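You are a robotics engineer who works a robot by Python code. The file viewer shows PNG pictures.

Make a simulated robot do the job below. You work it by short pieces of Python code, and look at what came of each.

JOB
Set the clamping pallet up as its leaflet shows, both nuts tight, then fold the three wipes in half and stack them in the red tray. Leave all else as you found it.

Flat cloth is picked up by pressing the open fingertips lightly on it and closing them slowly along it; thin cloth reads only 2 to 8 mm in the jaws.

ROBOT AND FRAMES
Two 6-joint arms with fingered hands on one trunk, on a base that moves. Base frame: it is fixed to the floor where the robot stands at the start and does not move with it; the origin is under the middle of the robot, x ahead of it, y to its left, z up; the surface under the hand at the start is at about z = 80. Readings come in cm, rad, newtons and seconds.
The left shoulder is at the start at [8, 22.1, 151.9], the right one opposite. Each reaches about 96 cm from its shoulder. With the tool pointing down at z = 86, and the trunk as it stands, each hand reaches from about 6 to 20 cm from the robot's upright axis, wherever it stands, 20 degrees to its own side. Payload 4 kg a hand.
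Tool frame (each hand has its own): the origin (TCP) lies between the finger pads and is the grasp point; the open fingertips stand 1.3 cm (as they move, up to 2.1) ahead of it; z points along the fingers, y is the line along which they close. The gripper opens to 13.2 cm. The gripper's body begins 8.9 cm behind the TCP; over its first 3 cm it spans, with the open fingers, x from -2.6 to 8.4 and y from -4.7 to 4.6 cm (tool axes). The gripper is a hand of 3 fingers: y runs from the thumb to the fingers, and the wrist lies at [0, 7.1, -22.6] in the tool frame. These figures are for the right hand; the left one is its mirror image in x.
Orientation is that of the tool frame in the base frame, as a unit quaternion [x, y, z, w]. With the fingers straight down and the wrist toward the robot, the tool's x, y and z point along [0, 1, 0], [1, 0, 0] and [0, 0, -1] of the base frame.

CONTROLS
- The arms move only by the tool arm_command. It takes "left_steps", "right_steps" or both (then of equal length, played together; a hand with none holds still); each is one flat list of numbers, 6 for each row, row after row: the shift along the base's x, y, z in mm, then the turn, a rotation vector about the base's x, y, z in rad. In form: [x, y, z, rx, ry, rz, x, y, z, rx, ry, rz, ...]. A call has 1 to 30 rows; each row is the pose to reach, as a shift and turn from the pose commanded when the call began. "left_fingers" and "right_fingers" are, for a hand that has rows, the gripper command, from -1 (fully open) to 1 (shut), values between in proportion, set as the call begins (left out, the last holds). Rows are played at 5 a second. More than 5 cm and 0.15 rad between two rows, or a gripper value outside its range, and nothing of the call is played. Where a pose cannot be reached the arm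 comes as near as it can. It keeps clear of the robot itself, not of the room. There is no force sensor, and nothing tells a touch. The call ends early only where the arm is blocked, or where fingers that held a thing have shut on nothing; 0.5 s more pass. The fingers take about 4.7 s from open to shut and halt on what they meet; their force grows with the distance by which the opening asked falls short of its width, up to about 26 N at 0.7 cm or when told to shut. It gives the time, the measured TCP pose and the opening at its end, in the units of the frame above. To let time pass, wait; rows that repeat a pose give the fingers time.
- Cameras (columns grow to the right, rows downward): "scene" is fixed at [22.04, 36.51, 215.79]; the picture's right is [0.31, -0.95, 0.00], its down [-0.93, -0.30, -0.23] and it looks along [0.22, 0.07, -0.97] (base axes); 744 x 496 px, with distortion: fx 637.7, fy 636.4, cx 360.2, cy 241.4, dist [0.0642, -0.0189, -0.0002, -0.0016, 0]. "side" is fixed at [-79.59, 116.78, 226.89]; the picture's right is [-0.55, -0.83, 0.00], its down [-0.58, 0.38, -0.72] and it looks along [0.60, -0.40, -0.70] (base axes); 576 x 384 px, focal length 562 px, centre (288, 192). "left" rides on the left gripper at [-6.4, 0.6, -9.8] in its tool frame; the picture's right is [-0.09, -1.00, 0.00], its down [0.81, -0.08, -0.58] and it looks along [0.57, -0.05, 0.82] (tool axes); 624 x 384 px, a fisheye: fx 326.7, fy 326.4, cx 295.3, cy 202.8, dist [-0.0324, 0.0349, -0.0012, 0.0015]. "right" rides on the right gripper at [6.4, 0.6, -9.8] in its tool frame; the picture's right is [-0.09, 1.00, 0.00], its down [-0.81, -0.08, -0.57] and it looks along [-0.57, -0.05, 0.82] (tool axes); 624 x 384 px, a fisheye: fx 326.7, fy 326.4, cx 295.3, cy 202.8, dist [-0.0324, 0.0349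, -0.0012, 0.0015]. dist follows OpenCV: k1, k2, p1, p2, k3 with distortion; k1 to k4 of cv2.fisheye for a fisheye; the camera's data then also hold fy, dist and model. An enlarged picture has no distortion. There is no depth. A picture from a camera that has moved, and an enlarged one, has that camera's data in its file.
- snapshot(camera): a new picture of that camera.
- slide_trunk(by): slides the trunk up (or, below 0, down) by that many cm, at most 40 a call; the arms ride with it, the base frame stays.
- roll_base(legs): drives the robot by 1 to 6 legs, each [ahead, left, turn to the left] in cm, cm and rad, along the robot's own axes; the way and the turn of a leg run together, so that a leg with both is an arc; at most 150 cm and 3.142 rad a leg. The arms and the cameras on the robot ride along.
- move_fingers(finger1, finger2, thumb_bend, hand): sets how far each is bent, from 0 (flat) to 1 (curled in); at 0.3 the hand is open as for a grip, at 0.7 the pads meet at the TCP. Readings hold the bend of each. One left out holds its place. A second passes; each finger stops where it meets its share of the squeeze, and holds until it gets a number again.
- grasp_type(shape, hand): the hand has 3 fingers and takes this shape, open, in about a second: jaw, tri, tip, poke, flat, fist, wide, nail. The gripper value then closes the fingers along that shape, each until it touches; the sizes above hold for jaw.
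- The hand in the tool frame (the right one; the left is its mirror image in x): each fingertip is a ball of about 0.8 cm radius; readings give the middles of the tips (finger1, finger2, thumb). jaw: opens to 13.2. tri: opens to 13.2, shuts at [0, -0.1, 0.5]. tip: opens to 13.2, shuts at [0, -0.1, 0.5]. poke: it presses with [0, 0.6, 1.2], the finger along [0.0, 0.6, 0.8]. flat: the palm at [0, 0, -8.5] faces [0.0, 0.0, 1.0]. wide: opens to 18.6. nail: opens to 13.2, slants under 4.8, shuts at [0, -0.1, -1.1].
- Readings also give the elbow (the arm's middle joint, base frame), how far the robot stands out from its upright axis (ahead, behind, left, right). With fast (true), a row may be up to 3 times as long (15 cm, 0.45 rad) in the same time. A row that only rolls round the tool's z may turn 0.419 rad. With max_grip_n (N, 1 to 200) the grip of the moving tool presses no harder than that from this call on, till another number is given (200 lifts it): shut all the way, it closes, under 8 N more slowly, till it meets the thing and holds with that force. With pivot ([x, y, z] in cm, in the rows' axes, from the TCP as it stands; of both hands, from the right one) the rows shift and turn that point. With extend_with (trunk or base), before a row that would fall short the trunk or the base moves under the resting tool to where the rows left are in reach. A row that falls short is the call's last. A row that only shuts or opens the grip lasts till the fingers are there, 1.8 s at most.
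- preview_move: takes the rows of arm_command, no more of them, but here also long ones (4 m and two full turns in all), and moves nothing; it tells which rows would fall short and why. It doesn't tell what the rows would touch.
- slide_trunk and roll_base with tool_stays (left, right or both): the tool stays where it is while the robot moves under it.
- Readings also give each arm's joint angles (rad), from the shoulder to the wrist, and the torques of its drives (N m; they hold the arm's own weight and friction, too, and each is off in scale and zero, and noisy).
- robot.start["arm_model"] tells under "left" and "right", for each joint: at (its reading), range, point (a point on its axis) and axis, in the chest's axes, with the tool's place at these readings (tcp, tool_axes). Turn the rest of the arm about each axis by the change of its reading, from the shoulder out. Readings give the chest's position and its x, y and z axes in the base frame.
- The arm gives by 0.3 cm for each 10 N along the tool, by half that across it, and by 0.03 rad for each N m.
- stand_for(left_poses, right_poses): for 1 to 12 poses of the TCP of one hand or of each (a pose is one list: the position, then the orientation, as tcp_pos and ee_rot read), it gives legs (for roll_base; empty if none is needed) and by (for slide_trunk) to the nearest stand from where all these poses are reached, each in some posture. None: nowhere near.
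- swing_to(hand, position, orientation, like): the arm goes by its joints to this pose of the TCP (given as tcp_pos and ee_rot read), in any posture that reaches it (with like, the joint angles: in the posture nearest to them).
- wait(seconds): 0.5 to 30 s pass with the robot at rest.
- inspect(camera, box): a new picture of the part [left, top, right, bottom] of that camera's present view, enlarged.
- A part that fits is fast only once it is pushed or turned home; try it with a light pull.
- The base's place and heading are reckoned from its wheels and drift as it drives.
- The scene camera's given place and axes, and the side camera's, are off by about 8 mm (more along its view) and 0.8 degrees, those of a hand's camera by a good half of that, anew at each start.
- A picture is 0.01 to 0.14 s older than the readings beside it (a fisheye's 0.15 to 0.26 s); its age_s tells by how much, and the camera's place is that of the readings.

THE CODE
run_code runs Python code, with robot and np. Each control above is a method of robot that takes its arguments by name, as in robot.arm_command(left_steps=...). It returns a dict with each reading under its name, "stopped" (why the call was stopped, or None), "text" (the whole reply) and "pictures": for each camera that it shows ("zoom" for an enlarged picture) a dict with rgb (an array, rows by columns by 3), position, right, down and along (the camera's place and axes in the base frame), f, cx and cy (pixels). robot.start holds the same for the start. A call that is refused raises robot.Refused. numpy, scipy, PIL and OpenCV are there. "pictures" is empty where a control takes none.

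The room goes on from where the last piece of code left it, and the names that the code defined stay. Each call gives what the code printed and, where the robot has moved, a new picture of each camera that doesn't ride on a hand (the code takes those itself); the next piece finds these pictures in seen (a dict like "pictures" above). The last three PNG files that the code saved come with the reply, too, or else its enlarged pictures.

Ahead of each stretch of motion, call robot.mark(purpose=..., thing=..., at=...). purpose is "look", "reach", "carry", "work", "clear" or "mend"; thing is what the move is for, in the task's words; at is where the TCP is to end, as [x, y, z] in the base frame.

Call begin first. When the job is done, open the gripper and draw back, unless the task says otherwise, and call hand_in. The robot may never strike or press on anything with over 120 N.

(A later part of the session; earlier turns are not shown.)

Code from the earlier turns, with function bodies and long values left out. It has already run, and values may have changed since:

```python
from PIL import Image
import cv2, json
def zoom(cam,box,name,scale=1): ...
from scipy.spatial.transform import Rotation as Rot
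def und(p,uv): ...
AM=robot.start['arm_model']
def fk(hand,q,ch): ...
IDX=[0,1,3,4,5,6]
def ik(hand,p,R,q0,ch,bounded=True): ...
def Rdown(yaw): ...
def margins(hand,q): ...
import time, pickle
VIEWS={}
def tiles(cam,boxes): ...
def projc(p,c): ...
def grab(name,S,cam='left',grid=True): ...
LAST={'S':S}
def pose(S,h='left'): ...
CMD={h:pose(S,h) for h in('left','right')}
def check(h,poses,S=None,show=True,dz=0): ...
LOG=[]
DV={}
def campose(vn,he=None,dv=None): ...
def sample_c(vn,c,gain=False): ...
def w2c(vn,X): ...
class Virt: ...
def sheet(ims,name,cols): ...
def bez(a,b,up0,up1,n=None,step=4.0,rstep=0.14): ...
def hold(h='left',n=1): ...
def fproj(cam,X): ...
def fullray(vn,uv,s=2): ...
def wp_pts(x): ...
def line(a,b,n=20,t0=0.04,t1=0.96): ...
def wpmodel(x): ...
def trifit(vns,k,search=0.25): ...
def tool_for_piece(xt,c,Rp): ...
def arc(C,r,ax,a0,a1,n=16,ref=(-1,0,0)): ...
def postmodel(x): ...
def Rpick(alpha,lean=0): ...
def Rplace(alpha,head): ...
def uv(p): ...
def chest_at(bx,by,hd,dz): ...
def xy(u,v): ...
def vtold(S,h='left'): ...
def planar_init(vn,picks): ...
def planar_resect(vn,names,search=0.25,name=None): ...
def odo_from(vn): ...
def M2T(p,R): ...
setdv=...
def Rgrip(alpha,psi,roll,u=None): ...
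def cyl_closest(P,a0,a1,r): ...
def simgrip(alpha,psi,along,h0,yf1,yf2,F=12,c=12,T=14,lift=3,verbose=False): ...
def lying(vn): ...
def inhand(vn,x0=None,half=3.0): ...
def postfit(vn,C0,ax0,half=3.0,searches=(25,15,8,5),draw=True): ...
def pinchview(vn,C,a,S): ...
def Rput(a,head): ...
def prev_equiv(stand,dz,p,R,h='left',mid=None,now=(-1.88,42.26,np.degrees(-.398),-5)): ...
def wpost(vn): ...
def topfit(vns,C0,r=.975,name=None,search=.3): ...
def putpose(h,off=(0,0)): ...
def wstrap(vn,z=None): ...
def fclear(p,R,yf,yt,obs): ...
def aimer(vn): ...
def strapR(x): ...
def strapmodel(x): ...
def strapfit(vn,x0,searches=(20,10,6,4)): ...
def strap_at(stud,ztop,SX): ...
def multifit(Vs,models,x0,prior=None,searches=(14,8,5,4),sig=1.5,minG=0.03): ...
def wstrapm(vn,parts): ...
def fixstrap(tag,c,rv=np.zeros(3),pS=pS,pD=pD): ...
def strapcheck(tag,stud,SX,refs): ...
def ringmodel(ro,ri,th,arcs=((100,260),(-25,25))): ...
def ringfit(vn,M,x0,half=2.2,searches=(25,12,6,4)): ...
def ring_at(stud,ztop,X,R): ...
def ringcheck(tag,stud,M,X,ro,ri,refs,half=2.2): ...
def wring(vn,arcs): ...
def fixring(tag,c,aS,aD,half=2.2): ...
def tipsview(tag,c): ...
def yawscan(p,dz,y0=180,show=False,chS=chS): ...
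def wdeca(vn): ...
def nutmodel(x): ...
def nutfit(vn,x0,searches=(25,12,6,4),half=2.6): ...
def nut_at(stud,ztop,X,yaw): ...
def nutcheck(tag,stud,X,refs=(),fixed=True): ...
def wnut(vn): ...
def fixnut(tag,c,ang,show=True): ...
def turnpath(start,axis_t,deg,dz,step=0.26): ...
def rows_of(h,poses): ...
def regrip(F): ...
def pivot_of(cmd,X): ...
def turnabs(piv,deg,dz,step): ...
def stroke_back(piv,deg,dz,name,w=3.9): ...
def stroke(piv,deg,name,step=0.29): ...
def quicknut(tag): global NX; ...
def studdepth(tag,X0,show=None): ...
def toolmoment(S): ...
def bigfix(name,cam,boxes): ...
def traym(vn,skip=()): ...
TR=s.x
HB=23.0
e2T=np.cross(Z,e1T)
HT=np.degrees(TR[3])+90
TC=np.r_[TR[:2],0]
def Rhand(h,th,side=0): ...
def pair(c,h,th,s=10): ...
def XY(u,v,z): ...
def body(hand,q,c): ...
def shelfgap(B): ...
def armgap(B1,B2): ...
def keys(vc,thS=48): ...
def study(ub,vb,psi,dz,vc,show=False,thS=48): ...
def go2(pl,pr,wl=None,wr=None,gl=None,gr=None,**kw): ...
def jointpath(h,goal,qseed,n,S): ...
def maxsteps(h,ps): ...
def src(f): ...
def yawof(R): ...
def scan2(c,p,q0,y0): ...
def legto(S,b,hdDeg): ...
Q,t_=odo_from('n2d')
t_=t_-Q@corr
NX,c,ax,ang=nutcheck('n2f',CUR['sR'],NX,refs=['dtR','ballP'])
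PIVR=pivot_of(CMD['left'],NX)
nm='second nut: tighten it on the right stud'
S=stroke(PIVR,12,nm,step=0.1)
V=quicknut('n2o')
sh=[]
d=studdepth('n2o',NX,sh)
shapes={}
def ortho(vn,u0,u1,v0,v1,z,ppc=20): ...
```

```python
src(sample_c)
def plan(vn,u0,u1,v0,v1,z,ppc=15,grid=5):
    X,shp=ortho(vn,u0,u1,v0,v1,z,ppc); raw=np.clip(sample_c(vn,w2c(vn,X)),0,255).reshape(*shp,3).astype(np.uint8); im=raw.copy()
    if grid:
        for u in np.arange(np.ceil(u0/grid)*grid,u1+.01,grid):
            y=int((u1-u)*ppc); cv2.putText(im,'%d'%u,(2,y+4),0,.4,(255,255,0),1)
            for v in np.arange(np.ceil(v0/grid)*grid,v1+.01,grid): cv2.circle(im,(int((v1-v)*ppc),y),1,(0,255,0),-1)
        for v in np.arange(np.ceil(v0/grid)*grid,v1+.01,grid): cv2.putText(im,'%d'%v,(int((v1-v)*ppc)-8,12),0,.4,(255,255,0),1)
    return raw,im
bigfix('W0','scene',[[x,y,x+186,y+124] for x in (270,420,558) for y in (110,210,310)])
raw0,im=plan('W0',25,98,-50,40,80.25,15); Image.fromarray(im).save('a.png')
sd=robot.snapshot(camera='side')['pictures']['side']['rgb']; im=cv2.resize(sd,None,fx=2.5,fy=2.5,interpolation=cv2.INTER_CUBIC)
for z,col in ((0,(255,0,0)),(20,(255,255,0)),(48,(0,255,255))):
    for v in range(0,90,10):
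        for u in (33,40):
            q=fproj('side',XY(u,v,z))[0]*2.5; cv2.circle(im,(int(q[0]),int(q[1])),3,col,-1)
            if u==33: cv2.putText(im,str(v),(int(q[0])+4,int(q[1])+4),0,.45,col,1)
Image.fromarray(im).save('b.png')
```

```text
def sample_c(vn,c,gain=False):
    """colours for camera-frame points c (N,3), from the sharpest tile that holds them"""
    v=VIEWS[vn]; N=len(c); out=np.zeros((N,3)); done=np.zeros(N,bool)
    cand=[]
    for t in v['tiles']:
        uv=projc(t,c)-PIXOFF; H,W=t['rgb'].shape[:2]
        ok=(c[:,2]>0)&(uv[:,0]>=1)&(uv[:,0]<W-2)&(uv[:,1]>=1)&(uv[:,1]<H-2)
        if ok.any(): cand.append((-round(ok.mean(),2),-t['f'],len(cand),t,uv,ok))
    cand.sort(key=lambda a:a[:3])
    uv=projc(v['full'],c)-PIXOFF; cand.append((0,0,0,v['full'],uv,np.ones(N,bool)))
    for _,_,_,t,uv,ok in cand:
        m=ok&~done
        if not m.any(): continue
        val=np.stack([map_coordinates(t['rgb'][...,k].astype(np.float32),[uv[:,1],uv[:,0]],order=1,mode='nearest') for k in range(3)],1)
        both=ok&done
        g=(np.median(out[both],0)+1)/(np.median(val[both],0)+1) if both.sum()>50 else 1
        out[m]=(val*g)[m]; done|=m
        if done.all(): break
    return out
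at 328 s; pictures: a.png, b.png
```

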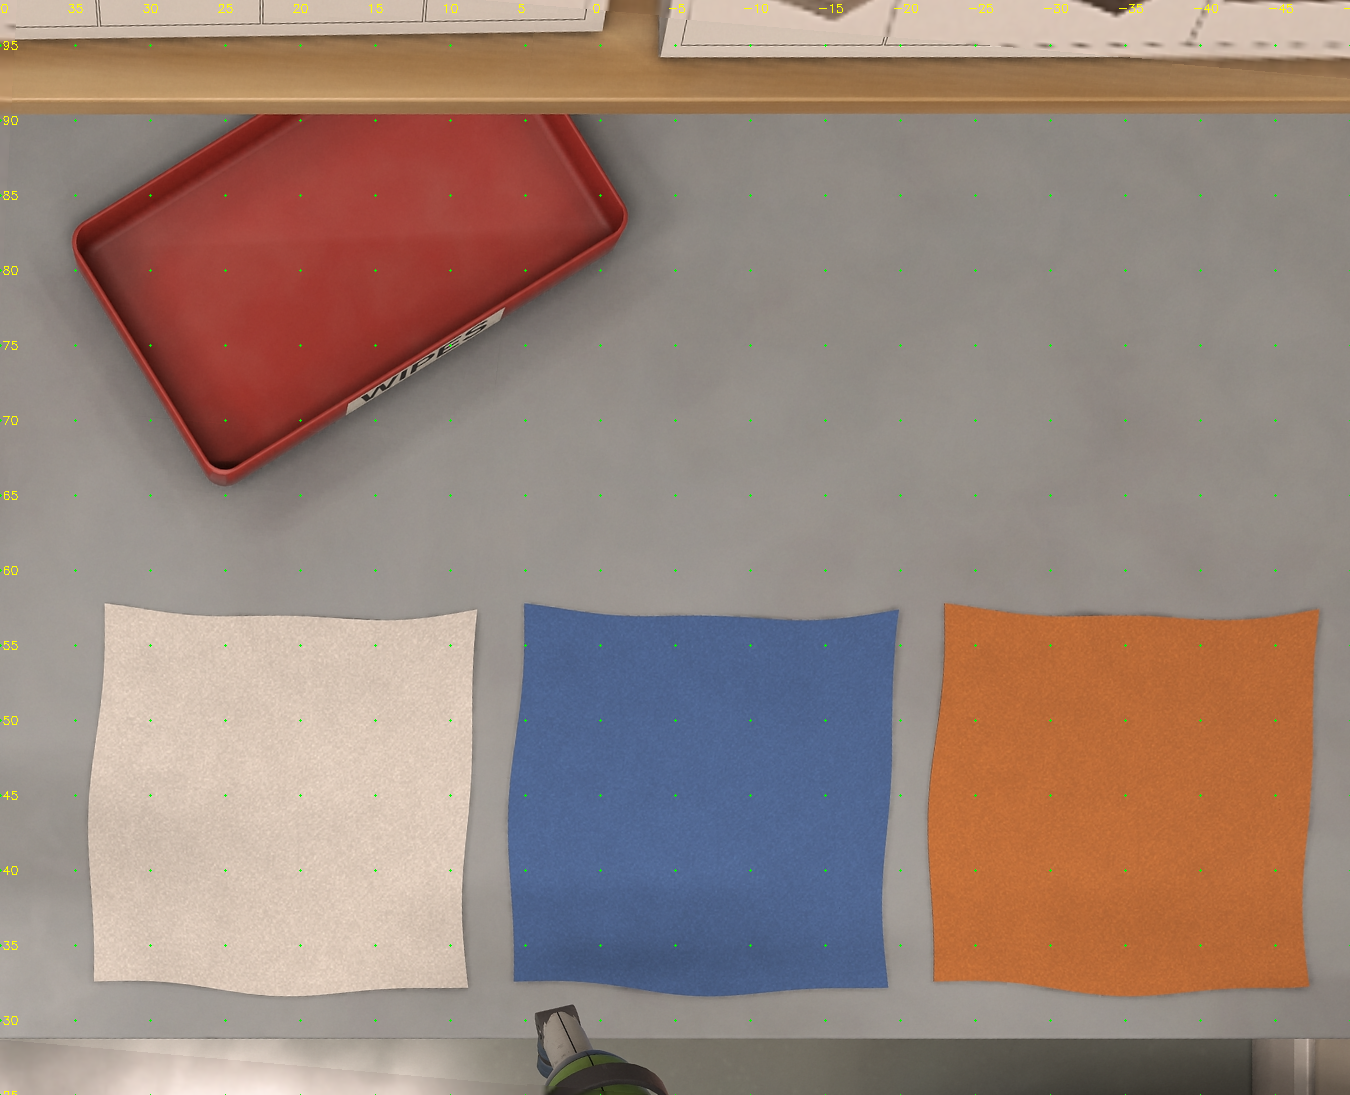

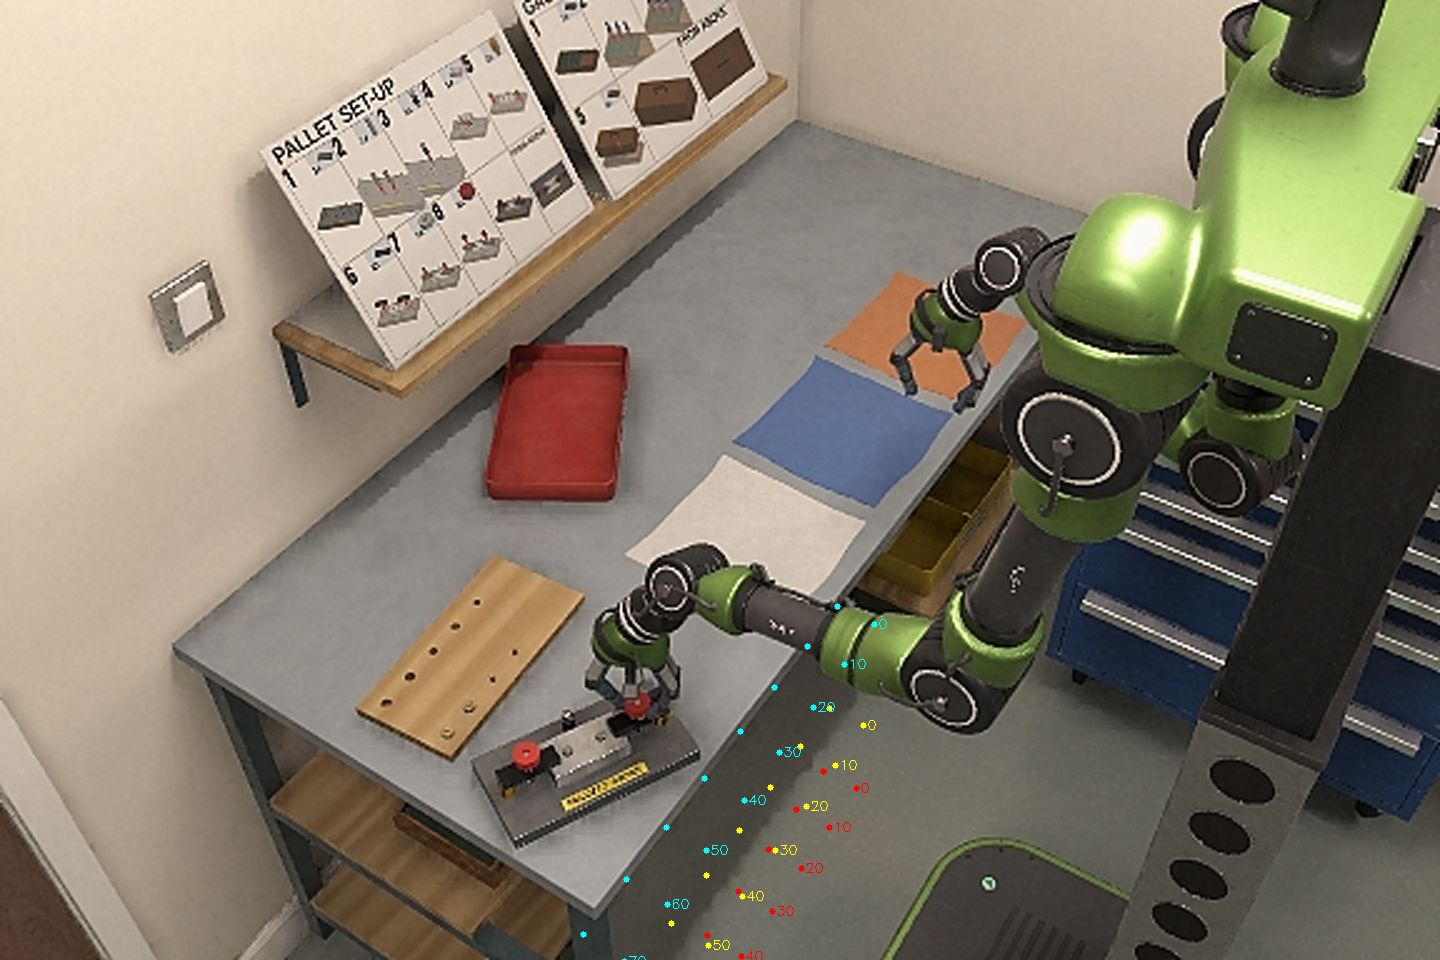

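```python
from scipy import ndimage as ndi
def outline(raw,u1,v1,ppc,seed):
    lab=cv2.cvtColor(cv2.GaussianBlur(raw,(0,0),1.5),cv2.COLOR_RGB2LAB).astype(float)
    y,x=int((u1-seed[0])*ppc),int((v1-seed[1])*ppc); c=np.median(lab[y-60:y+60,x-60:x+60].reshape(-1,3),0); bg=np.median(lab[int((u1-62)*ppc):int((u1-59.5)*ppc),x-60:x+60].reshape(-1,3),0)
    d=c-bg; t=((lab-bg)@d)/(d@d); m=ndi.binary_opening(t>0.5,iterations=2); L,_=ndi.label(m); m=ndi.binary_fill_holes(L==L[y,x])
    ys,xs=np.nonzero(m); return m,u1-(ys+.5)/ppc,v1-(xs+.5)/ppc
WIPE={}
for nme,seed in (('white',(45,21)),('blue',(45,-7)),('orange',(45,-35))):
    m,us,vs=outline(raw0,98,40,15,seed); WIPE[nme]=(us.mean(),vs.mean())
    print(nme,'centre %.2f %.2f area %.0f'%(us.mean(),vs.mean(),len(us)/225),[ (round(us[abs(vs-vs.mean()-d)<1].min(),2),round(us[abs(vs-vs.mean()-d)<1].max(),2)) for d in (10,0,-10)],'mid v',vs[abs(us-us.mean())<1].min().round(2),vs[abs(us-us.mean())<1].max().round(2))
p,R=campose('side')
for px in [(490,928),(275,805),(315,905),(570,925),(520,903)]:
    d=R@und(VIEWS['side']['full'],np.array(px)/2.5)[0]; a=uv(p); b=np.array([d[0]*.9205+d[1]*.3907,-d[0]*.3907+d[1]*.9205,d[2]])
    print(px,[ (a+b*(vv-a[1])/b[1]).round(1) for vv in (78,)],[(a+b*(zz-a[2])/b[2]).round(1) for zz in (15,20)])
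print(TR,TC,uv(TC),HT,e2T)
```

```text
white centre 44.54 21.23 area 618 [(np.float64(32.63), np.float64(57.63)), (np.float64(31.63), np.float64(56.9)), (np.float64(32.23), np.float64(56.97))] mid v 8.63 34.03
blue centre 44.53 -6.79 area 626 [(np.float64(32.5), np.float64(57.7)), (np.float64(31.5), np.float64(56.97)), (np.float64(32.1), np.float64(57.03))] mid v -19.37 6.17
orange centre 44.56 -34.81 area 623 [(np.float64(32.63), np.float64(57.63)), (np.float64(31.63), np.float64(56.97)), (np.float64(32.17), np.float64(56.97))] mid v -47.37 -21.9
(490, 928) [array([48.9, 78. , 53.4])] [array([65.8, 64.7, 15. ]), array([63.6, 66.4, 20. ])]
(275, 805) [array([90.9, 78. , 47.2])] [array([112.2,  67.2,  15. ]), array([108.8,  68.9,  20. ])]
(315, 905) [array([91. , 78. , 17.8])] [array([92.6, 77.2, 15. ]), array([89.8, 78.6, 20. ])]
(570, 925) [array([34. , 78. , 69.4])] [array([55.3, 57.2, 15. ]), array([53.3, 59.1, 20. ])]
(520, 903) [array([42. , 78. , 66.7])] [array([64.6, 58.5, 15. ]), array([62.4, 60.4, 20. ])]
[68.279 47.314 83.926 -0.615 32.012 18.82 ] [68.279 47.314  0.   ] [81.3 16.9  0. ] 54.782905214972764 [ 0.577  0.817 -0.   ]
at 328 s; pictures: none, as the robot has not moved
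```

```python
def laykeys():
    return [(TC-10*e2T+[0,0,96.5],HT,42),(TC+6*e2T+[0,0,92.5],HT,48),(TC+1*e2T+[0,0,87],HT,35),(TC-3.8*e2T+[0,0,83.2],HT,18)]
def pickkeys(vc,hp):
    return [(XY(44.8,vc,81.3),hp,0),(XY(44.8,vc,93.5),hp,5)]
def evalseq(K,ub,vb,psi,dz,show=False,s=10,sub=3):
    b=XY(ub,vb,0); c=chest_at(b[0],b[1],HB+psi,dz); seq=[]
    for a,bb in zip(K[:-1],K[1:]):
        for t in np.linspace(0,1,sub+1)[:-1]: seq.append([np.array(a[i])*(1-t)+np.array(bb[i])*t for i in range(3)])
    seq.append(K[-1]); qs={}; W=dict(m=9,e=0,sh=99,ag=99,dq=0,low=999,q5=9); why=''
    for i,k in enumerate(seq):
        B={}
        for hand,(p,R) in zip(('left','right'),pair(*k,s=s)):
            sg=-1 if hand=='left' else 1
            if i==0: q,e=ik(hand,p,R,[sg*.3,0,0,1.6,sg*.5,-1.0,sg*2.0],c,True)
            else: q,e=ik(hand,p,R,qs[hand],c,False); W['dq']=max(W['dq'],abs(q-qs[hand]).max())
            qs[hand]=q; B[hand]=body(hand,q,c); mm=margins(hand,q)
            if mm.min()<W['m']: W['m']=mm.min(); why='%s q%d @%d'%(hand,mm.argmin(),i)
            W['e']=max(W['e'],e); W['sh']=min(W['sh'],shelfgap(B[hand])); W['low']=min(W['low'],fk(hand,q,c)[2][3][2]); W['q5']=min(W['q5'],abs(q[5]))
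        g=armgap(B['left'],B['right']); W['ag']=min(W['ag'],g)
        if show: print(i,qs['left'][IDX],qs['right'][IDX],'shelf %.1f %.1f arms %.1f'%(shelfgap(B['left']),shelfgap(B['right']),g))
    return {k:round(float(v),2) for k,v in W.items()},why
print(AM['left']['range'],AM['right']['range'])
for st in [(10,12,0,-12),(10,8,0,-12),(7,10,0,-12)]:
    print(st)
    for nme,vc,hp in (('white113',21.3,113),('blue',-6.7,23),('blue113',-6.7,113),('orange',-34.7,23)):
        print('  ',nme,evalseq(pickkeys(vc,hp)+laykeys(),*st))
```

```text
[[-1.8675, 1.8675], [-1.15192, 2.16421], [0.0, 0.0], [0.03491, 2.56563], [-2.86234, 2.86234], [-2.00713, 2.00713], [-3.00197, 3.00197]] [[-1.8675, 1.8675], [-1.15192, 2.16421], [0.0, 0.0], [0.03491, 2.56563], [-2.86234, 2.86234], [-2.00713, 2.00713], [-3.00197, 3.00197]]
(10, 12, 0, -12)
   white113 ({'m': -0.53, 'e': 2.62, 'sh': 3.99, 'ag': 0.96, 'dq': 0.52, 'low': 102.22, 'q5': 0.37}, 'left q4 @3')
   blue ({'m': 0.1, 'e': 0.0, 'sh': 3.99, 'ag': 7.19, 'dq': 0.5, 'low': 102.18, 'q5': 0.37}, 'right q2 @3')
   blue113 ({'m': -0.62, 'e': 5.51, 'sh': 3.99, 'ag': -9.0, 'dq': 0.82, 'low': 102.28, 'q5': 0.37}, 'left q4 @3')
   orange ({'m': 0.39, 'e': 0.0, 'sh': 3.99, 'ag': -0.27, 'dq': 0.5, 'low': 102.18, 'q5': 0.37}, 'left q2 @0')
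(10, 8, 0, -12)
   white113 ({'m': -0.46, 'e': 1.3, 'sh': 3.99, 'ag': 1.94, 'dq': 0.66, 'low': 102.22, 'q5': 0.3}, 'left q4 @3')
   blue ({'m': -0.0, 'e': 0.0, 'sh': 3.99, 'ag': 7.95, 'dq': 0.66, 'low': 102.18, 'q5': 0.3}, 'right q5 @3')
   blue113 ({'m': -0.65, 'e': 5.94, 'sh': 3.99, 'ag': -6.15, 'dq': 0.8, 'low': 102.27, 'q5': 0.3}, 'left q4 @3')
   orange ({'m': 0.38, 'e': 0.0, 'sh': 3.99, 'ag': 0.68, 'dq': 0.66, 'low': 102.18, 'q5': 0.3}, 'right q2 @4')
(7, 10, 0, -12)
   white113 ({'m': -0.45, 'e': 1.55, 'sh': 3.99, 'ag': 0.8, 'dq': 0.7, 'low': 102.25, 'q5': 0.35}, 'left q4 @3')
   blue ({'m': 0.06, 'e': 0.0, 'sh': 3.99, 'ag': 7.49, 'dq': 0.7, 'low': 102.27, 'q5': 0.35}, 'right q5 @3')
   blue113 ({'m': -0.59, 'e': 5.18, 'sh': 3.99, 'ag': -8.17, 'dq': 0.75, 'low': 102.6, 'q5': 0.35}, 'left q4 @3')
   orange ({'m': 0.45, 'e': 0.0, 'sh': 3.99, 'ag': 1.25, 'dq': 0.7, 'low': 102.22, 'q5': 0.35}, 'right q4 @3')
at 328 s; pictures: none, as the robot has not moved
```

```python
import itertools
t0=time.time()
for st in itertools.product((8,12),(36,40),(-10,0,12),(-12,)):
    print(st,evalseq(pickkeys(21.3,23)+laykeys(),*st,sub=2))
print(time.time()-t0)
```

```text
(8, 36, -10, -12) ({'m': -0.08, 'e': 0.91, 'sh': 3.96, 'ag': 1.39, 'dq': 0.75, 'low': 102.24, 'q5': 0.72}, 'right q5 @2')
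(8, 36, 0, -12) ({'m': -0.02, 'e': 0.46, 'sh': 3.96, 'ag': 0.77, 'dq': 0.81, 'low': 102.18, 'q5': 0.79}, 'right q5 @2')
(8, 36, 12, -12) ({'m': 0.05, 'e': 3.13, 'sh': 3.96, 'ag': -0.34, 'dq': 1.01, 'low': 102.31, 'q5': 0.84}, 'right q2 @2')
(8, 40, -10, -12) ({'m': 0.07, 'e': 1.52, 'sh': 3.96, 'ag': 0.15, 'dq': 0.8, 'low': 102.19, 'q5': 0.73}, 'right q5 @2')
(8, 40, 0, -12) ({'m': 0.14, 'e': 2.09, 'sh': 3.96, 'ag': -0.51, 'dq': 0.97, 'low': 102.22, 'q5': 0.85}, 'right q2 @2')
(8, 40, 12, -12) ({'m': 0.07, 'e': 4.72, 'sh': 3.96, 'ag': -0.98, 'dq': 1.28, 'low': 102.2, 'q5': 0.91}, 'right q2 @2')
(12, 36, -10, -12) ({'m': -0.07, 'e': 0.52, 'sh': 3.96, 'ag': 1.1, 'dq': 0.67, 'low': 102.18, 'q5': 0.77}, 'right q5 @2')
(12, 36, 0, -12) ({'m': 0.02, 'e': 0.0, 'sh': 3.96, 'ag': 0.4, 'dq': 0.74, 'low': 102.2, 'q5': 0.8}, 'right q5 @2')
(12, 36, 12, -12) ({'m': -0.01, 'e': 1.23, 'sh': 3.96, 'ag': -0.82, 'dq': 0.86, 'low': 102.22, 'q5': 0.86}, 'right q2 @2')
(12, 40, -10, -12) ({'m': 0.11, 'e': 0.0, 'sh': 3.96, 'ag': -0.19, 'dq': 0.74, 'low': 102.19, 'q5': 0.84}, 'right q5 @2')
(12, 40, 0, -12) ({'m': 0.07, 'e': 0.45, 'sh': 3.96, 'ag': -0.89, 'dq': 0.85, 'low': 102.21, 'q5': 0.87}, 'right q2 @2')
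(12, 40, 12, -12) ({'m': 0.02, 'e': 2.9, 'sh': 3.96, 'ag': -2.06, 'dq': 1.11, 'low': 102.45, 'q5': 0.94}, 'right q2 @2')
2.5947189331054688
at 328 s; pictures: none, as the robot has not moved
```

```python
for st in [(7,11.5,0,-12),(7,11.5,0,-14),(7,11.5,0,-10),(8,11.5,-5,-12),(6,11,-8,-12)]:
    print(st)
    for nme,vc,hp in (('blue',-6.7,23),('orange',-34.7,23)):
        print('  ',nme,evalseq(pickkeys(vc,hp)+laykeys(),*st))
for st in [(7,41,0,-12),(7,40,0,-12),(7,42,0,-12),(5,41,0,-12)]:
    print(st,evalseq(pickkeys(21.3,23),*st))
def robotframe(S,a,l,z,yawrel=180):
    x,y,h=S['robot x, y, heading']; return np.array([x+a*np.cos(h)-l*np.sin(h),y+a*np.sin(h)+l*np.cos(h),z]),Rdown(np.degrees(h)+yawrel)
fL=robotframe(S,37.8,-9.7,101.5); fR=robotframe(S,37.8,-29.7,101.5)
pl=hold(n=2)+bez(CMD['left'],fL,[0,0,12],[-3,8,0],step=4.2)
pr=[CMD['right']]*(len(pl)-6)+bez(CMD['right'],fR,0,0,n=6)
print(len(pl),maxsteps('left',pl),maxsteps('right',pr))
for p,R in pl: print(uv(p),round(yawof(R),1))
for h,ps in (('left',pl),('right',pr)):
    res=check(h,ps,S,show=False); print(h,min(margins(h,q).min() for q,e in res),max(e for q,e in res),res[-1][0][IDX])
print(robot.preview_move(left_steps=rows_of('left',pl),right_steps=rows_of('right',pr))['text'])
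```

```text
(7, 11.5, 0, -12)
   blue ({'m': 0.12, 'e': 0.0, 'sh': 3.99, 'ag': 7.22, 'dq': 0.64, 'low': 102.3, 'q5': 0.37}, 'right q5 @3')
   orange ({'m': -1.31, 'e': 0.07, 'sh': 3.99, 'ag': 0.9, 'dq': 0.64, 'low': 102.26, 'q5': 0.37}, 'left q2 @5')
(7, 11.5, 0, -14)
   blue ({'m': 0.11, 'e': 0.0, 'sh': 3.99, 'ag': 7.28, 'dq': 0.58, 'low': 100.35, 'q5': 0.37}, 'right q5 @3')
   orange ({'m': 0.39, 'e': 0.0, 'sh': 3.99, 'ag': 1.12, 'dq': 0.58, 'low': 100.32, 'q5': 0.37}, 'right q4 @3')
(7, 11.5, 0, -10)
   blue ({'m': 0.14, 'e': 0.0, 'sh': 3.99, 'ag': 7.16, 'dq': 0.71, 'low': 104.27, 'q5': 0.37}, 'right q5 @3')
   orange ({'m': -1.27, 'e': 0.81, 'sh': 3.99, 'ag': 0.89, 'dq': 0.71, 'low': 104.23, 'q5': 0.37}, 'left q2 @5')
(8, 11.5, -5, -12)
   blue ({'m': 0.09, 'e': 0.0, 'sh': 3.99, 'ag': 7.3, 'dq': 0.73, 'low': 102.21, 'q5': 0.37}, 'right q5 @3')
   orange ({'m': 0.46, 'e': 0.0, 'sh': 3.99, 'ag': 1.34, 'dq': 0.73, 'low': 102.29, 'q5': 0.37}, 'right q4 @3')
(6, 11, -8, -12)
   blue ({'m': 0.03, 'e': 1.95, 'sh': 3.99, 'ag': 7.25, 'dq': 0.75, 'low': 102.18, 'q5': 0.33}, 'right q5 @3')
   orange ({'m': 0.18, 'e': 1.95, 'sh': 3.99, 'ag': 2.36, 'dq': 0.75, 'low': 102.53, 'q5': 0.33}, 'right q2 @15')
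(7, 41, 0, -12) ({'m': 0.16, 'e': 0.0, 'sh': 29.91, 'ag': 8.4, 'dq': 0.12, 'low': 102.49, 'q5': 1.03}, 'right q2 @3')
(7, 40, 0, -12) ({'m': 0.14, 'e': 0.0, 'sh': 29.91, 'ag': 8.4, 'dq': 0.12, 'low': 102.4, 'q5': 1.02}, 'right q5 @3')
(7, 42, 0, -12) ({'m': 0.17, 'e': 0.0, 'sh': 29.91, 'ag': 8.19, 'dq': 0.12, 'low': 102.61, 'q5': 1.04}, 'right q2 @3')
(5, 41, 0, -12) ({'m': 0.15, 'e': 0.0, 'sh': 29.91, 'ag': 8.4, 'dq': 0.12, 'low': 102.66, 'q5': 1.04}, 'right q5 @3')
17 (np.float64(4.06), 0.04) (np.float64(1.59), 0.04)
[37.4 58.6 87.4] -126.2
[37.4 58.6 87.4] -126.2
[37.4 58.5 89. ] -127.5
[37.  57.9 90.7] -129.1
[36.5 56.8 92.5] -130.8
[35.5 55.1 94.2] -132.8
[34.3 52.8 95.8] -134.9
[32.8 49.9 97.2] -137.1
[31.2 46.6 98.4] -139.4
[29.5 43.1 99.4] -141.7
[ 27.8  39.4 100.2] -143.9
[ 26.3  35.9 100.7] -146.2
[ 25.   32.7 101.1] -148.3
[ 24.1  30.  101.3] -150.2
[ 23.4  27.7 101.4] -152.0
[ 23.1  25.9 101.5] -153.6
[ 22.9  24.7 101.5] -154.8
left 0.4572126642418155 8.007005476061637e-14 [-0.943  0.036  1.793 -0.555 -1.401 -2.222]
right 0.2017044173525675 1.3902056723894983e-13 [ 0.316 -0.368  2.17   0.22  -1.139  2.8  ]
every row is in reach
left fingertips at the last pose, as now bent (base frame): [[9.2, 32.0, 101.0], [10.5, 30.0, 101.1], [13.3, 32.6, 101.2]]
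right fingertips at the last pose, as now bent (base frame): [[17.5, 11.2, 101.0], [16.5, 13.4, 101.0], [23.1, 15.2, 101.1]]
at 328 s; pictures: scene, side
```

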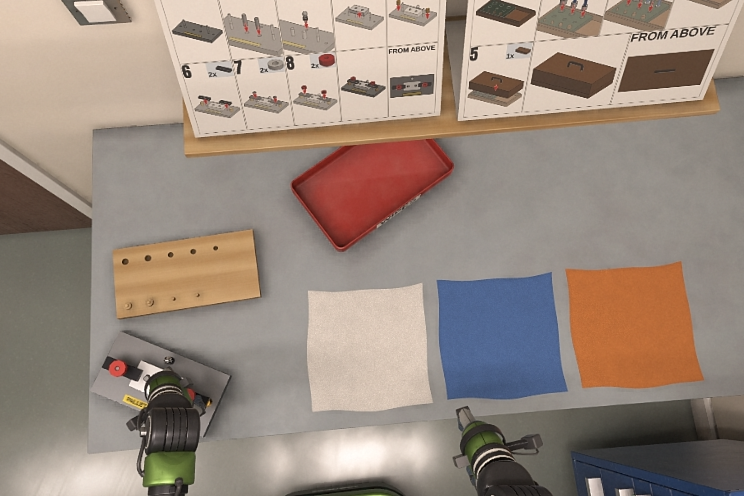

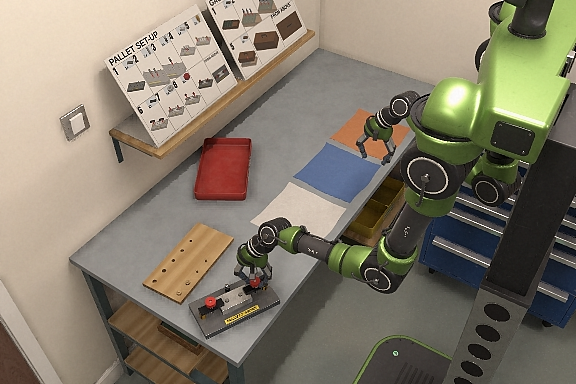

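```python
fL=robotframe(S,37.8,-9.7,103.3); fR=robotframe(S,37.8,-29.7,103.3)
pl=hold(n=3)+bez(CMD['left'],fL,[0,0,12],[-3,8,0],step=4.2)
pr=[CMD['right']]*(len(pl)-6)+bez(CMD['right'],fR,0,0,n=6)
for h,ps in (('left',pl),('right',pr)):
    res=check(h,ps,S,show=False); print(h,maxsteps(h,ps),min(margins(h,q).min() for q,e in res),max(e for q,e in res))
robot.mark(purpose='clear',thing='second nut; hands side by side for the wipes',at=[float(a) for a in fL[0]])
S=go2(pl,pr,wl=5.0)
zoom('scene',[85,320,245,445],'a.png',1.5); zoom('side',[180,255,290,345],'b.png',1.5)
```

```text
left (np.float64(4.12), 0.04) 0.45425096751521776 5.843305126404513e-14
right (np.float64(1.22), 0.04) 0.18855890290798394 1.3902056723894983e-13
t 334.1 left stop None pos [ 11.59  31.83 103.37] dp [0.111 0.144 0.07 ] dR [ 0.004 -0.    -0.004] w 4.92 chestz 156.32
   q [-0.948, 0.047, 0.0, 1.838, -0.555, -1.449, -2.253] tq [0.99, 15.57, -1.4, 7.71, -0.35, 0.19, -0.03] tips [[-1.31, 3.28, 0.48], [1.21, 3.23, 0.49], [0.04, -3.45, 0.55]]
t 334.1 right stop None pos [ 20.04  13.7  103.32] dp [0.061 0.117 0.02 ] dR [0.    0.004 0.   ] w 4.95 chestz 156.32
   q [0.323, -0.36, 0.0, 2.218, 0.223, -1.197, 2.806] tq [-0.05, 2.14, 0.14, 6.56, -0.06, 0.65, -0.01] tips [[1.26, 3.3, 0.45], [-1.22, 3.35, 0.53], [-0.02, -3.35, 0.41]]
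at 334 s; pictures: scene, side, a.png, b.png
```

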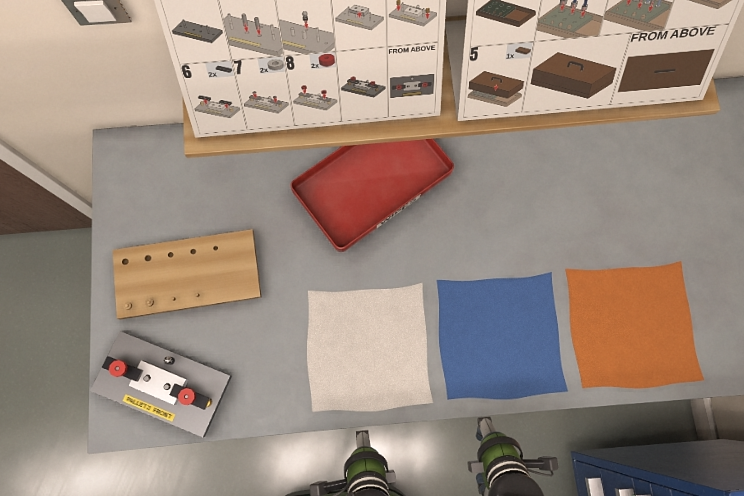

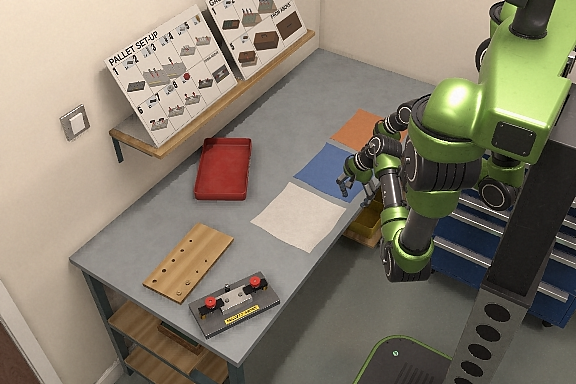

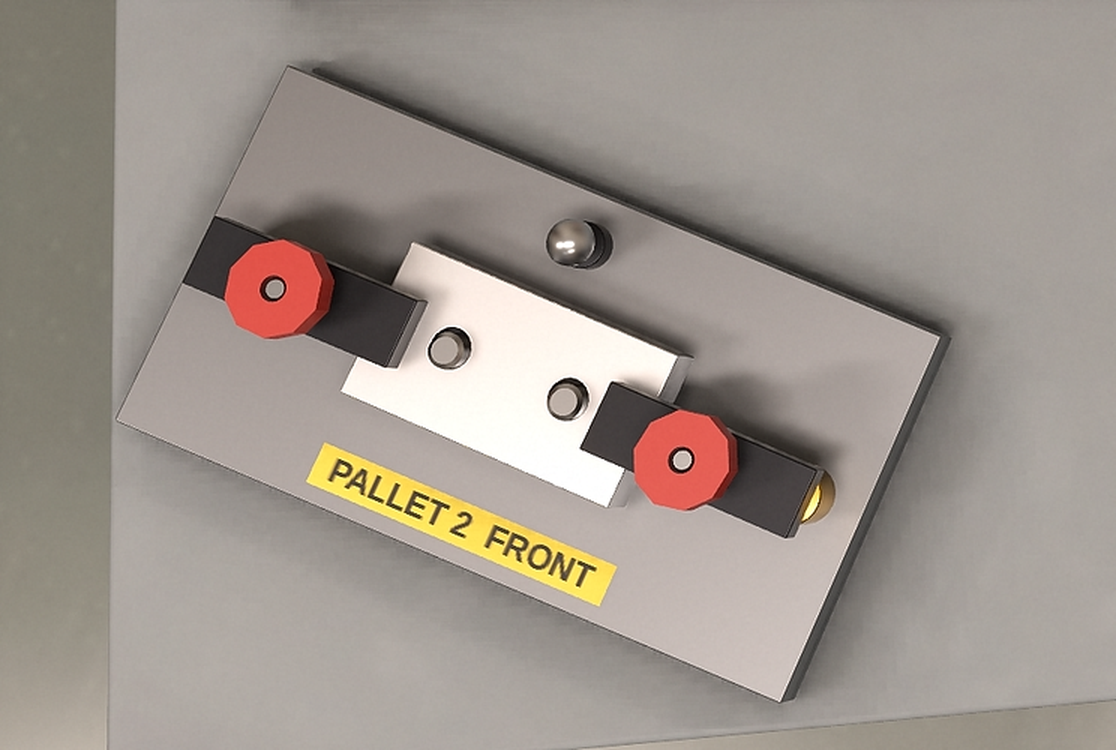

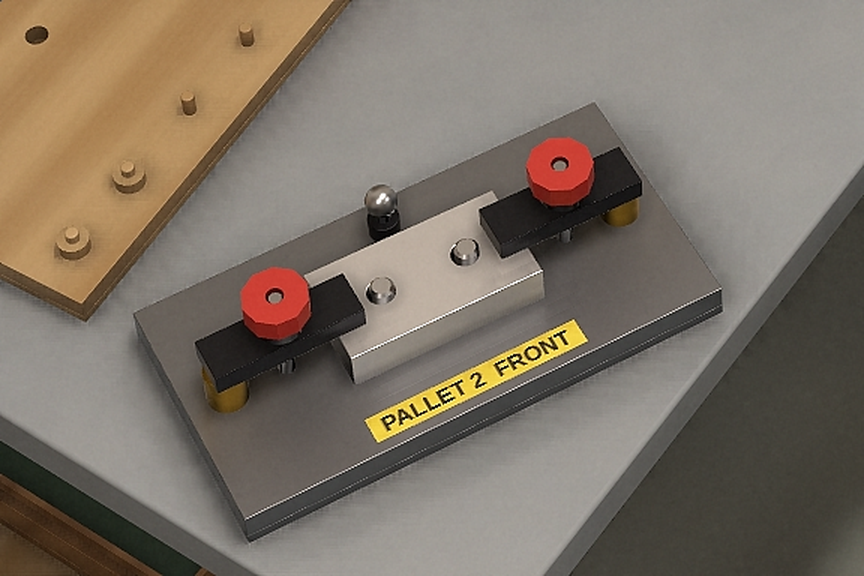

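```python
zoom('scene',[325,35,450,125],'a.png',1.5); zoom('side',[100,0,245,150],'b.png',1.6); zoom('scene',[160,0,345,140],'c.png',1.5)
```

```text
at 334 s; pictures: a.png, b.png, c.png
```

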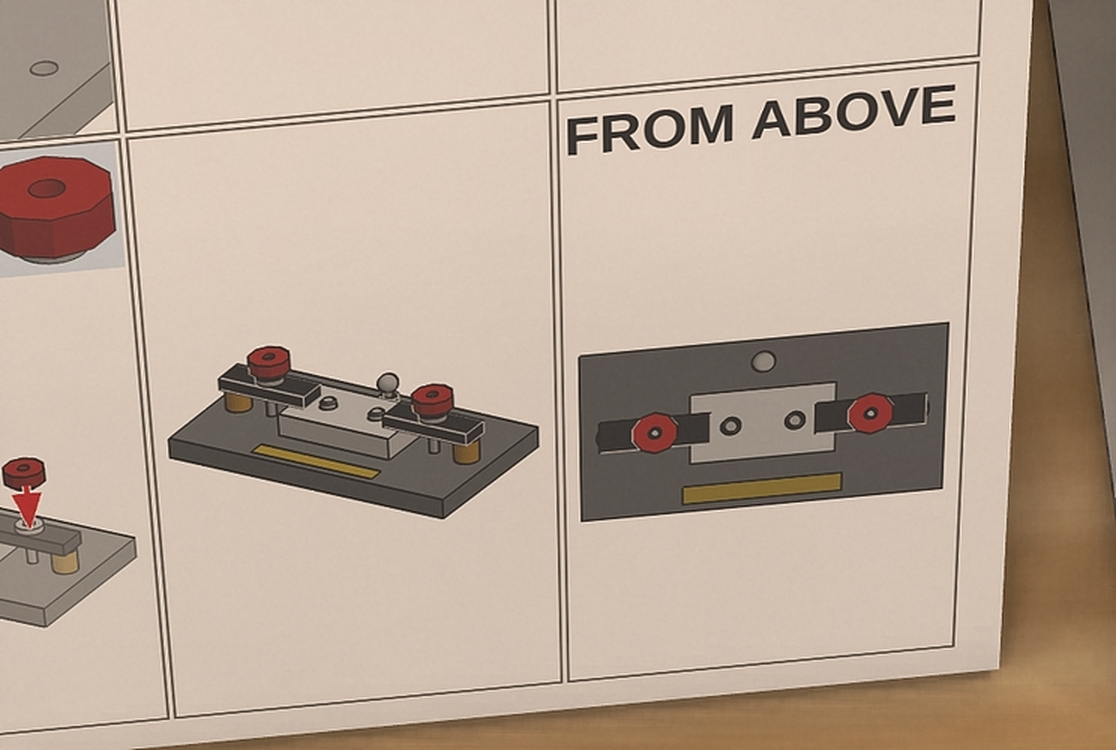

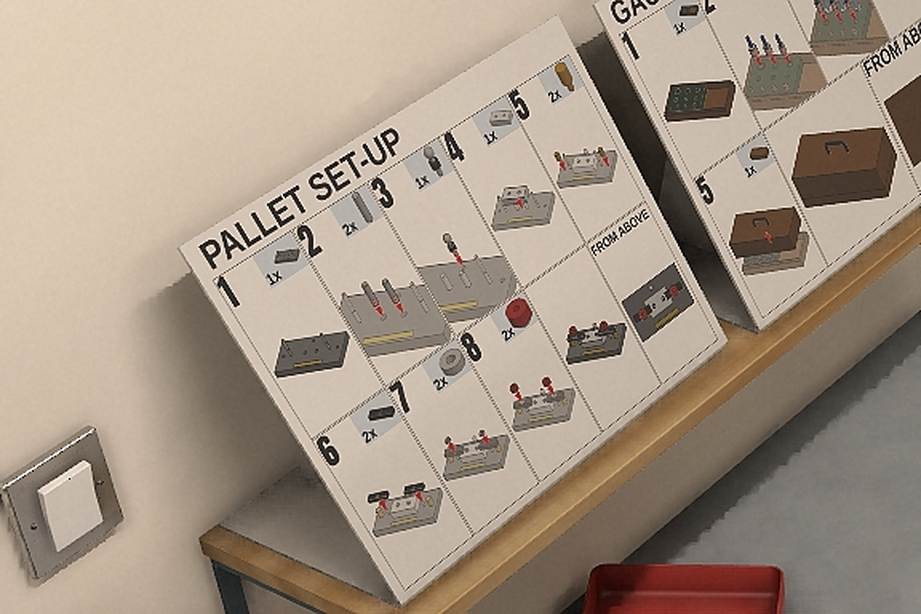

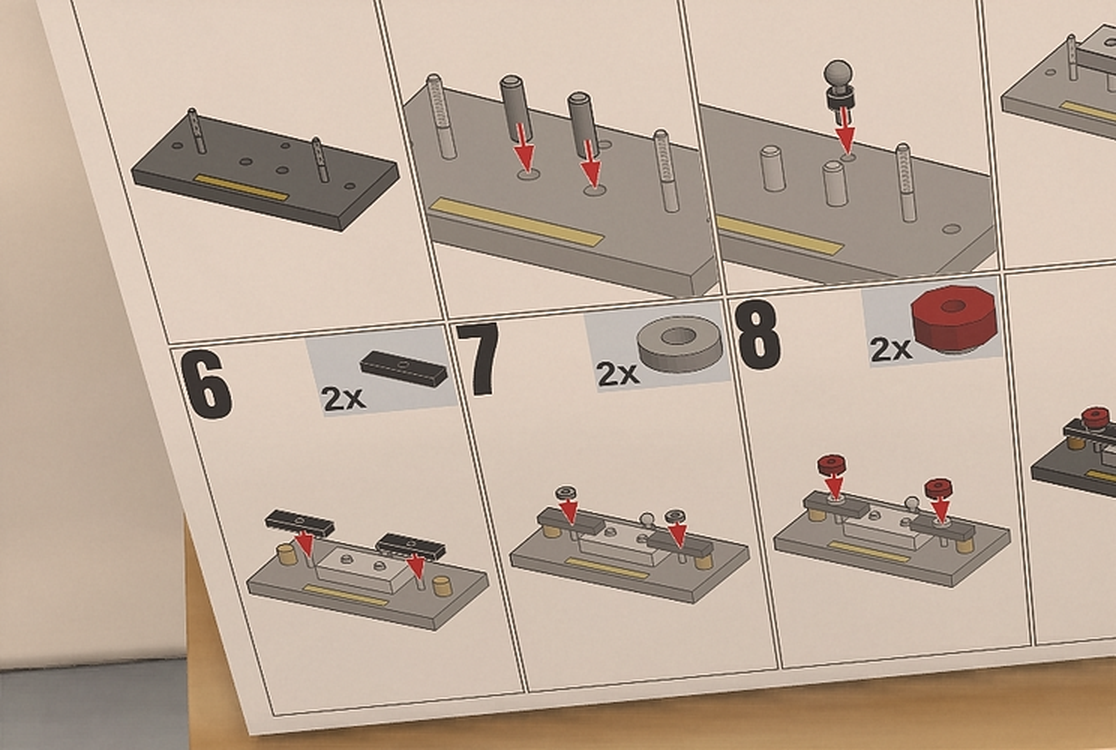

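```python
def legmap(S,u,v,hd):
    b=Q@XY(u,v,0)+t_; return legto(S,b,hd+np.degrees(np.arctan2(Q[1,0],Q[0,0])))
leg=legmap(S,7,41,HB); print(leg)
robot.mark(purpose='reach',thing='white wipe',at=[float(a) for a in Q@XY(44.8,31.3,85)+t_])
S=robot.roll_base(legs=[leg]); LAST['S']=S
print(S['stopped'],S['time_s'],S['robot x, y, heading'],uv(Q.T@(np.r_[S['robot x, y, heading'][:2],0]-t_)),np.degrees(S['robot x, y, heading'][2]))
for h in ('left','right'):
    p,R=pose(S,h); print(h,uv(Q.T@(p-t_)),yawof(Q.T@R),S[h+'_elbow'],uv(np.array(S[h+'_elbow'])))
```

```text
[22.184099684957847, 8.127486004404396, -0.02192583497618794]
None 336.8 [-10.56, 40.97, 0.411] [ 6.5 41.2  0. ] 23.548565379876834
left [ 44.6  31.2 103.4] -157.32387984825365 [-7.3, 61.6, 119.0] [ 17.3  59.6 119. ]
right [ 44.6  11.2 103.4] -156.9729489743476 [-3.9, 23.0, 119.9] [  5.4  22.7 119.9]
at 337 s; pictures: scene, side
```

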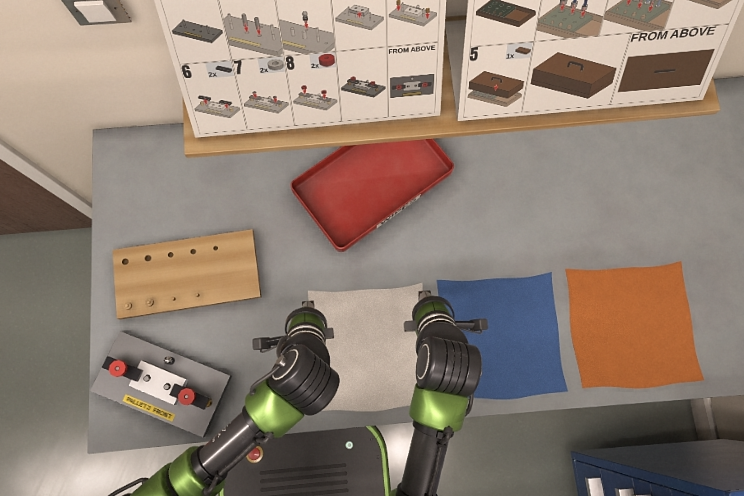

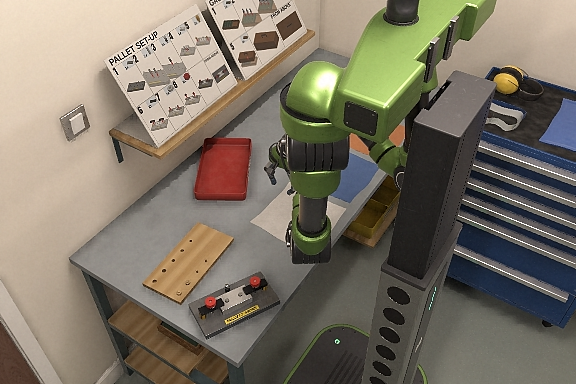

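```python
grab('wA',S); grab('wAr',S,cam='right'); setdv('wA')
def setdv_r(vn):
    p=np.array(VIEWS[vn]['full']['position']); DV[vn]=np.r_[Q.T@(p-t_)-p,Rot.from_matrix(Q.T).as_rotvec()]
setdv_r('wAr')
ims=[]
for vn in ('wA','wAr'):
    raw,im=plan(vn,25,70,-25,60,80.25,12); ims.append(im)
sheet(ims,'a.png',1)
sheet([cv2.resize(VIEWS[v]['full']['rgb'],None,fx=1.5,fy=1.5) for v in ('wA','wAr')],'b.png',1)
```

```text
grab wA 12.6 s
grab wAr 13.0 s
at 337 s; pictures: a.png, b.png
```

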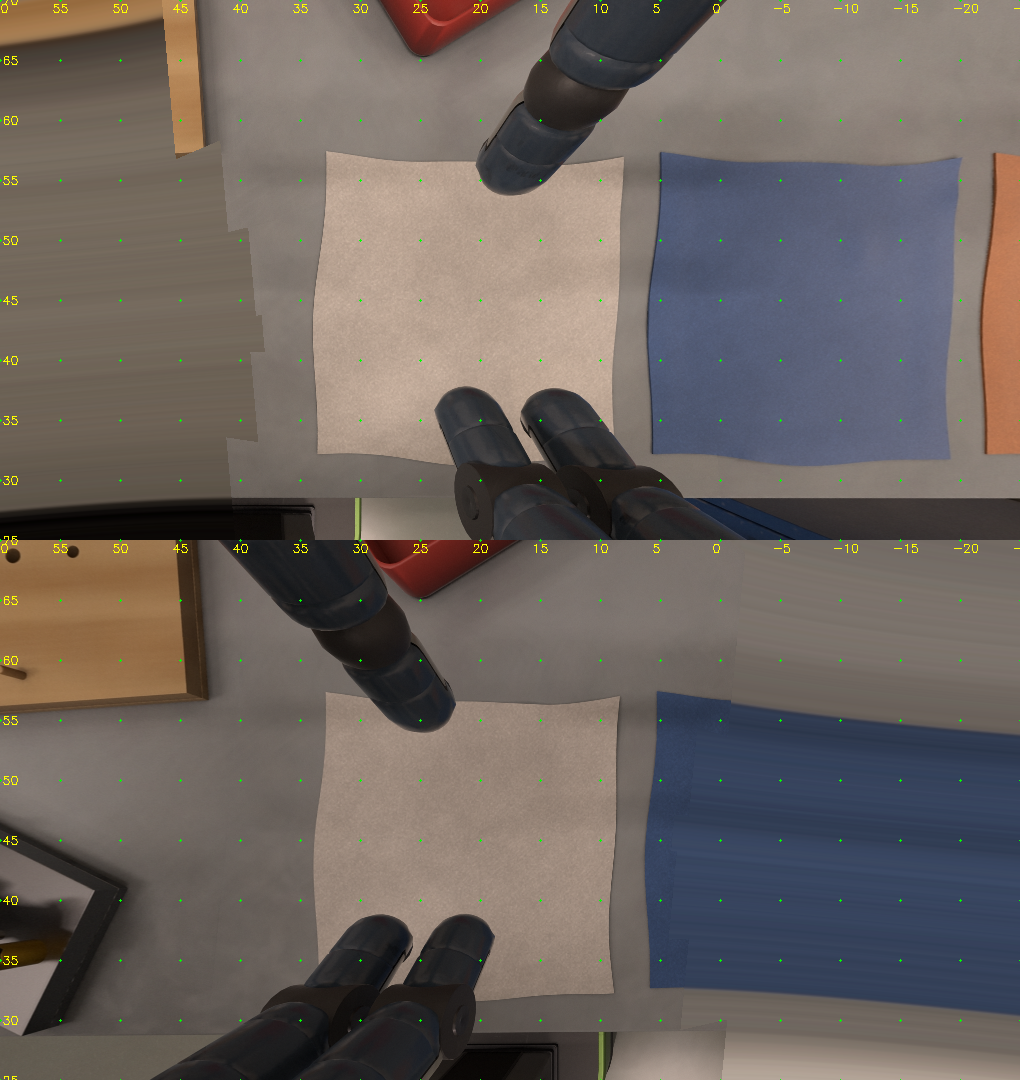

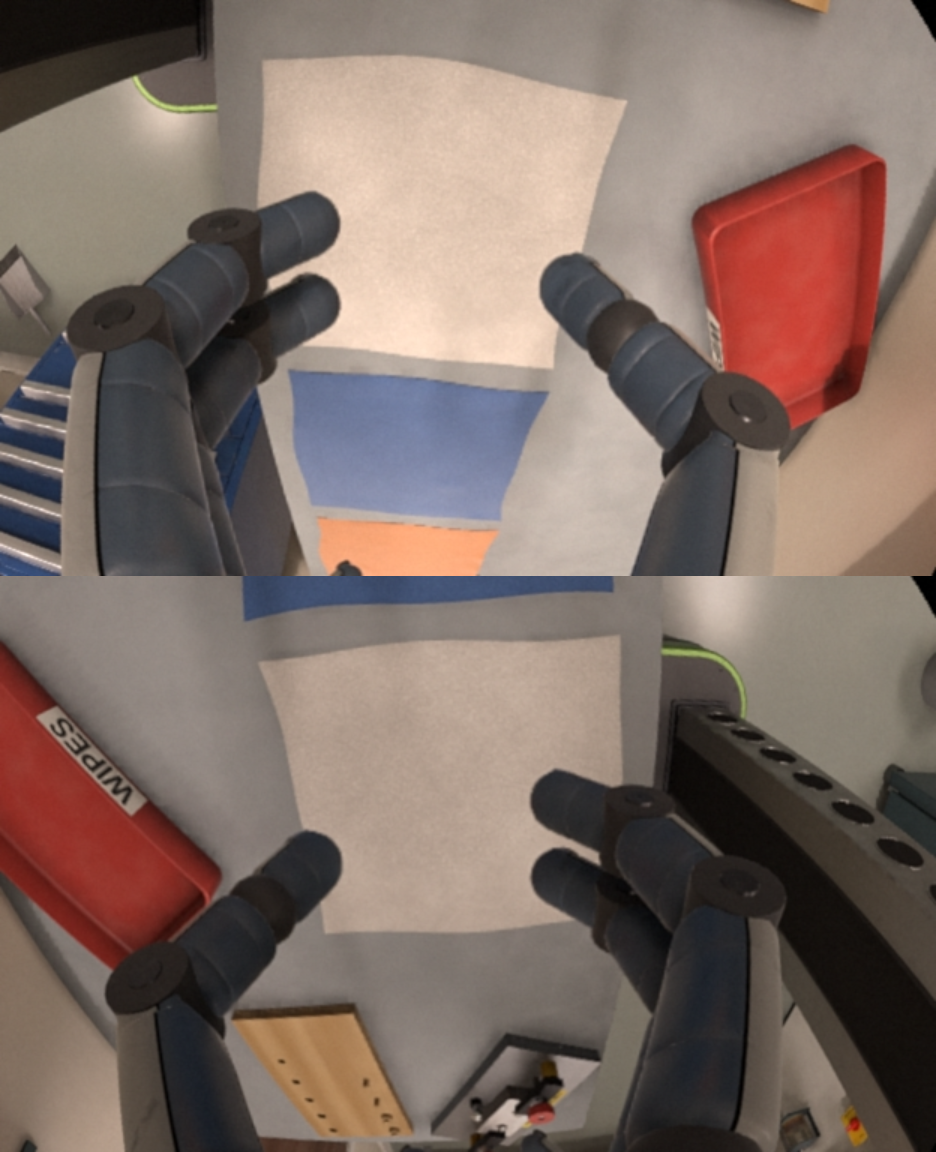

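```python
t_=t_+Q@XY(-0.4,-0.2,0)
robot.mark(purpose='reach',thing='white wipe',at=[float(a) for a in Q@XY(44.8,31.3,85)+t_])
S=robot.slide_trunk(by=-18.3); LAST['S']=S
print(S['stopped'],S['time_s'],S['chest position'])
for h in ('left','right'):
    p,R=pose(S,h); CMD[h]=(p,R); print(h,uv(Q.T@(p-t_)),yawof(Q.T@R),R[:,2],S[h+'_joint angles'],S[h+'_joint torques'])
```

```text
None 339.5 [-10.22, 40.88, 137.96]
left [45.1 31.4 85.2] -157.32391895257987 [ 0.001  0.004 -1.   ] [-0.948, 0.045, 0.0, 1.843, -0.555, -1.452, -2.255] [1.05, 15.64, -1.3, 7.58, -0.3, 0.19, -0.04]
right [45.  11.3 85.1] -156.9729489743476 [-0.003  0.002 -1.   ] [0.325, -0.36, 0.0, 2.224, 0.225, -1.203, 2.805] [1.13, 2.65, -0.23, 6.47, 0.22, 0.6, -0.12]
at 339 s; pictures: scene, side
```

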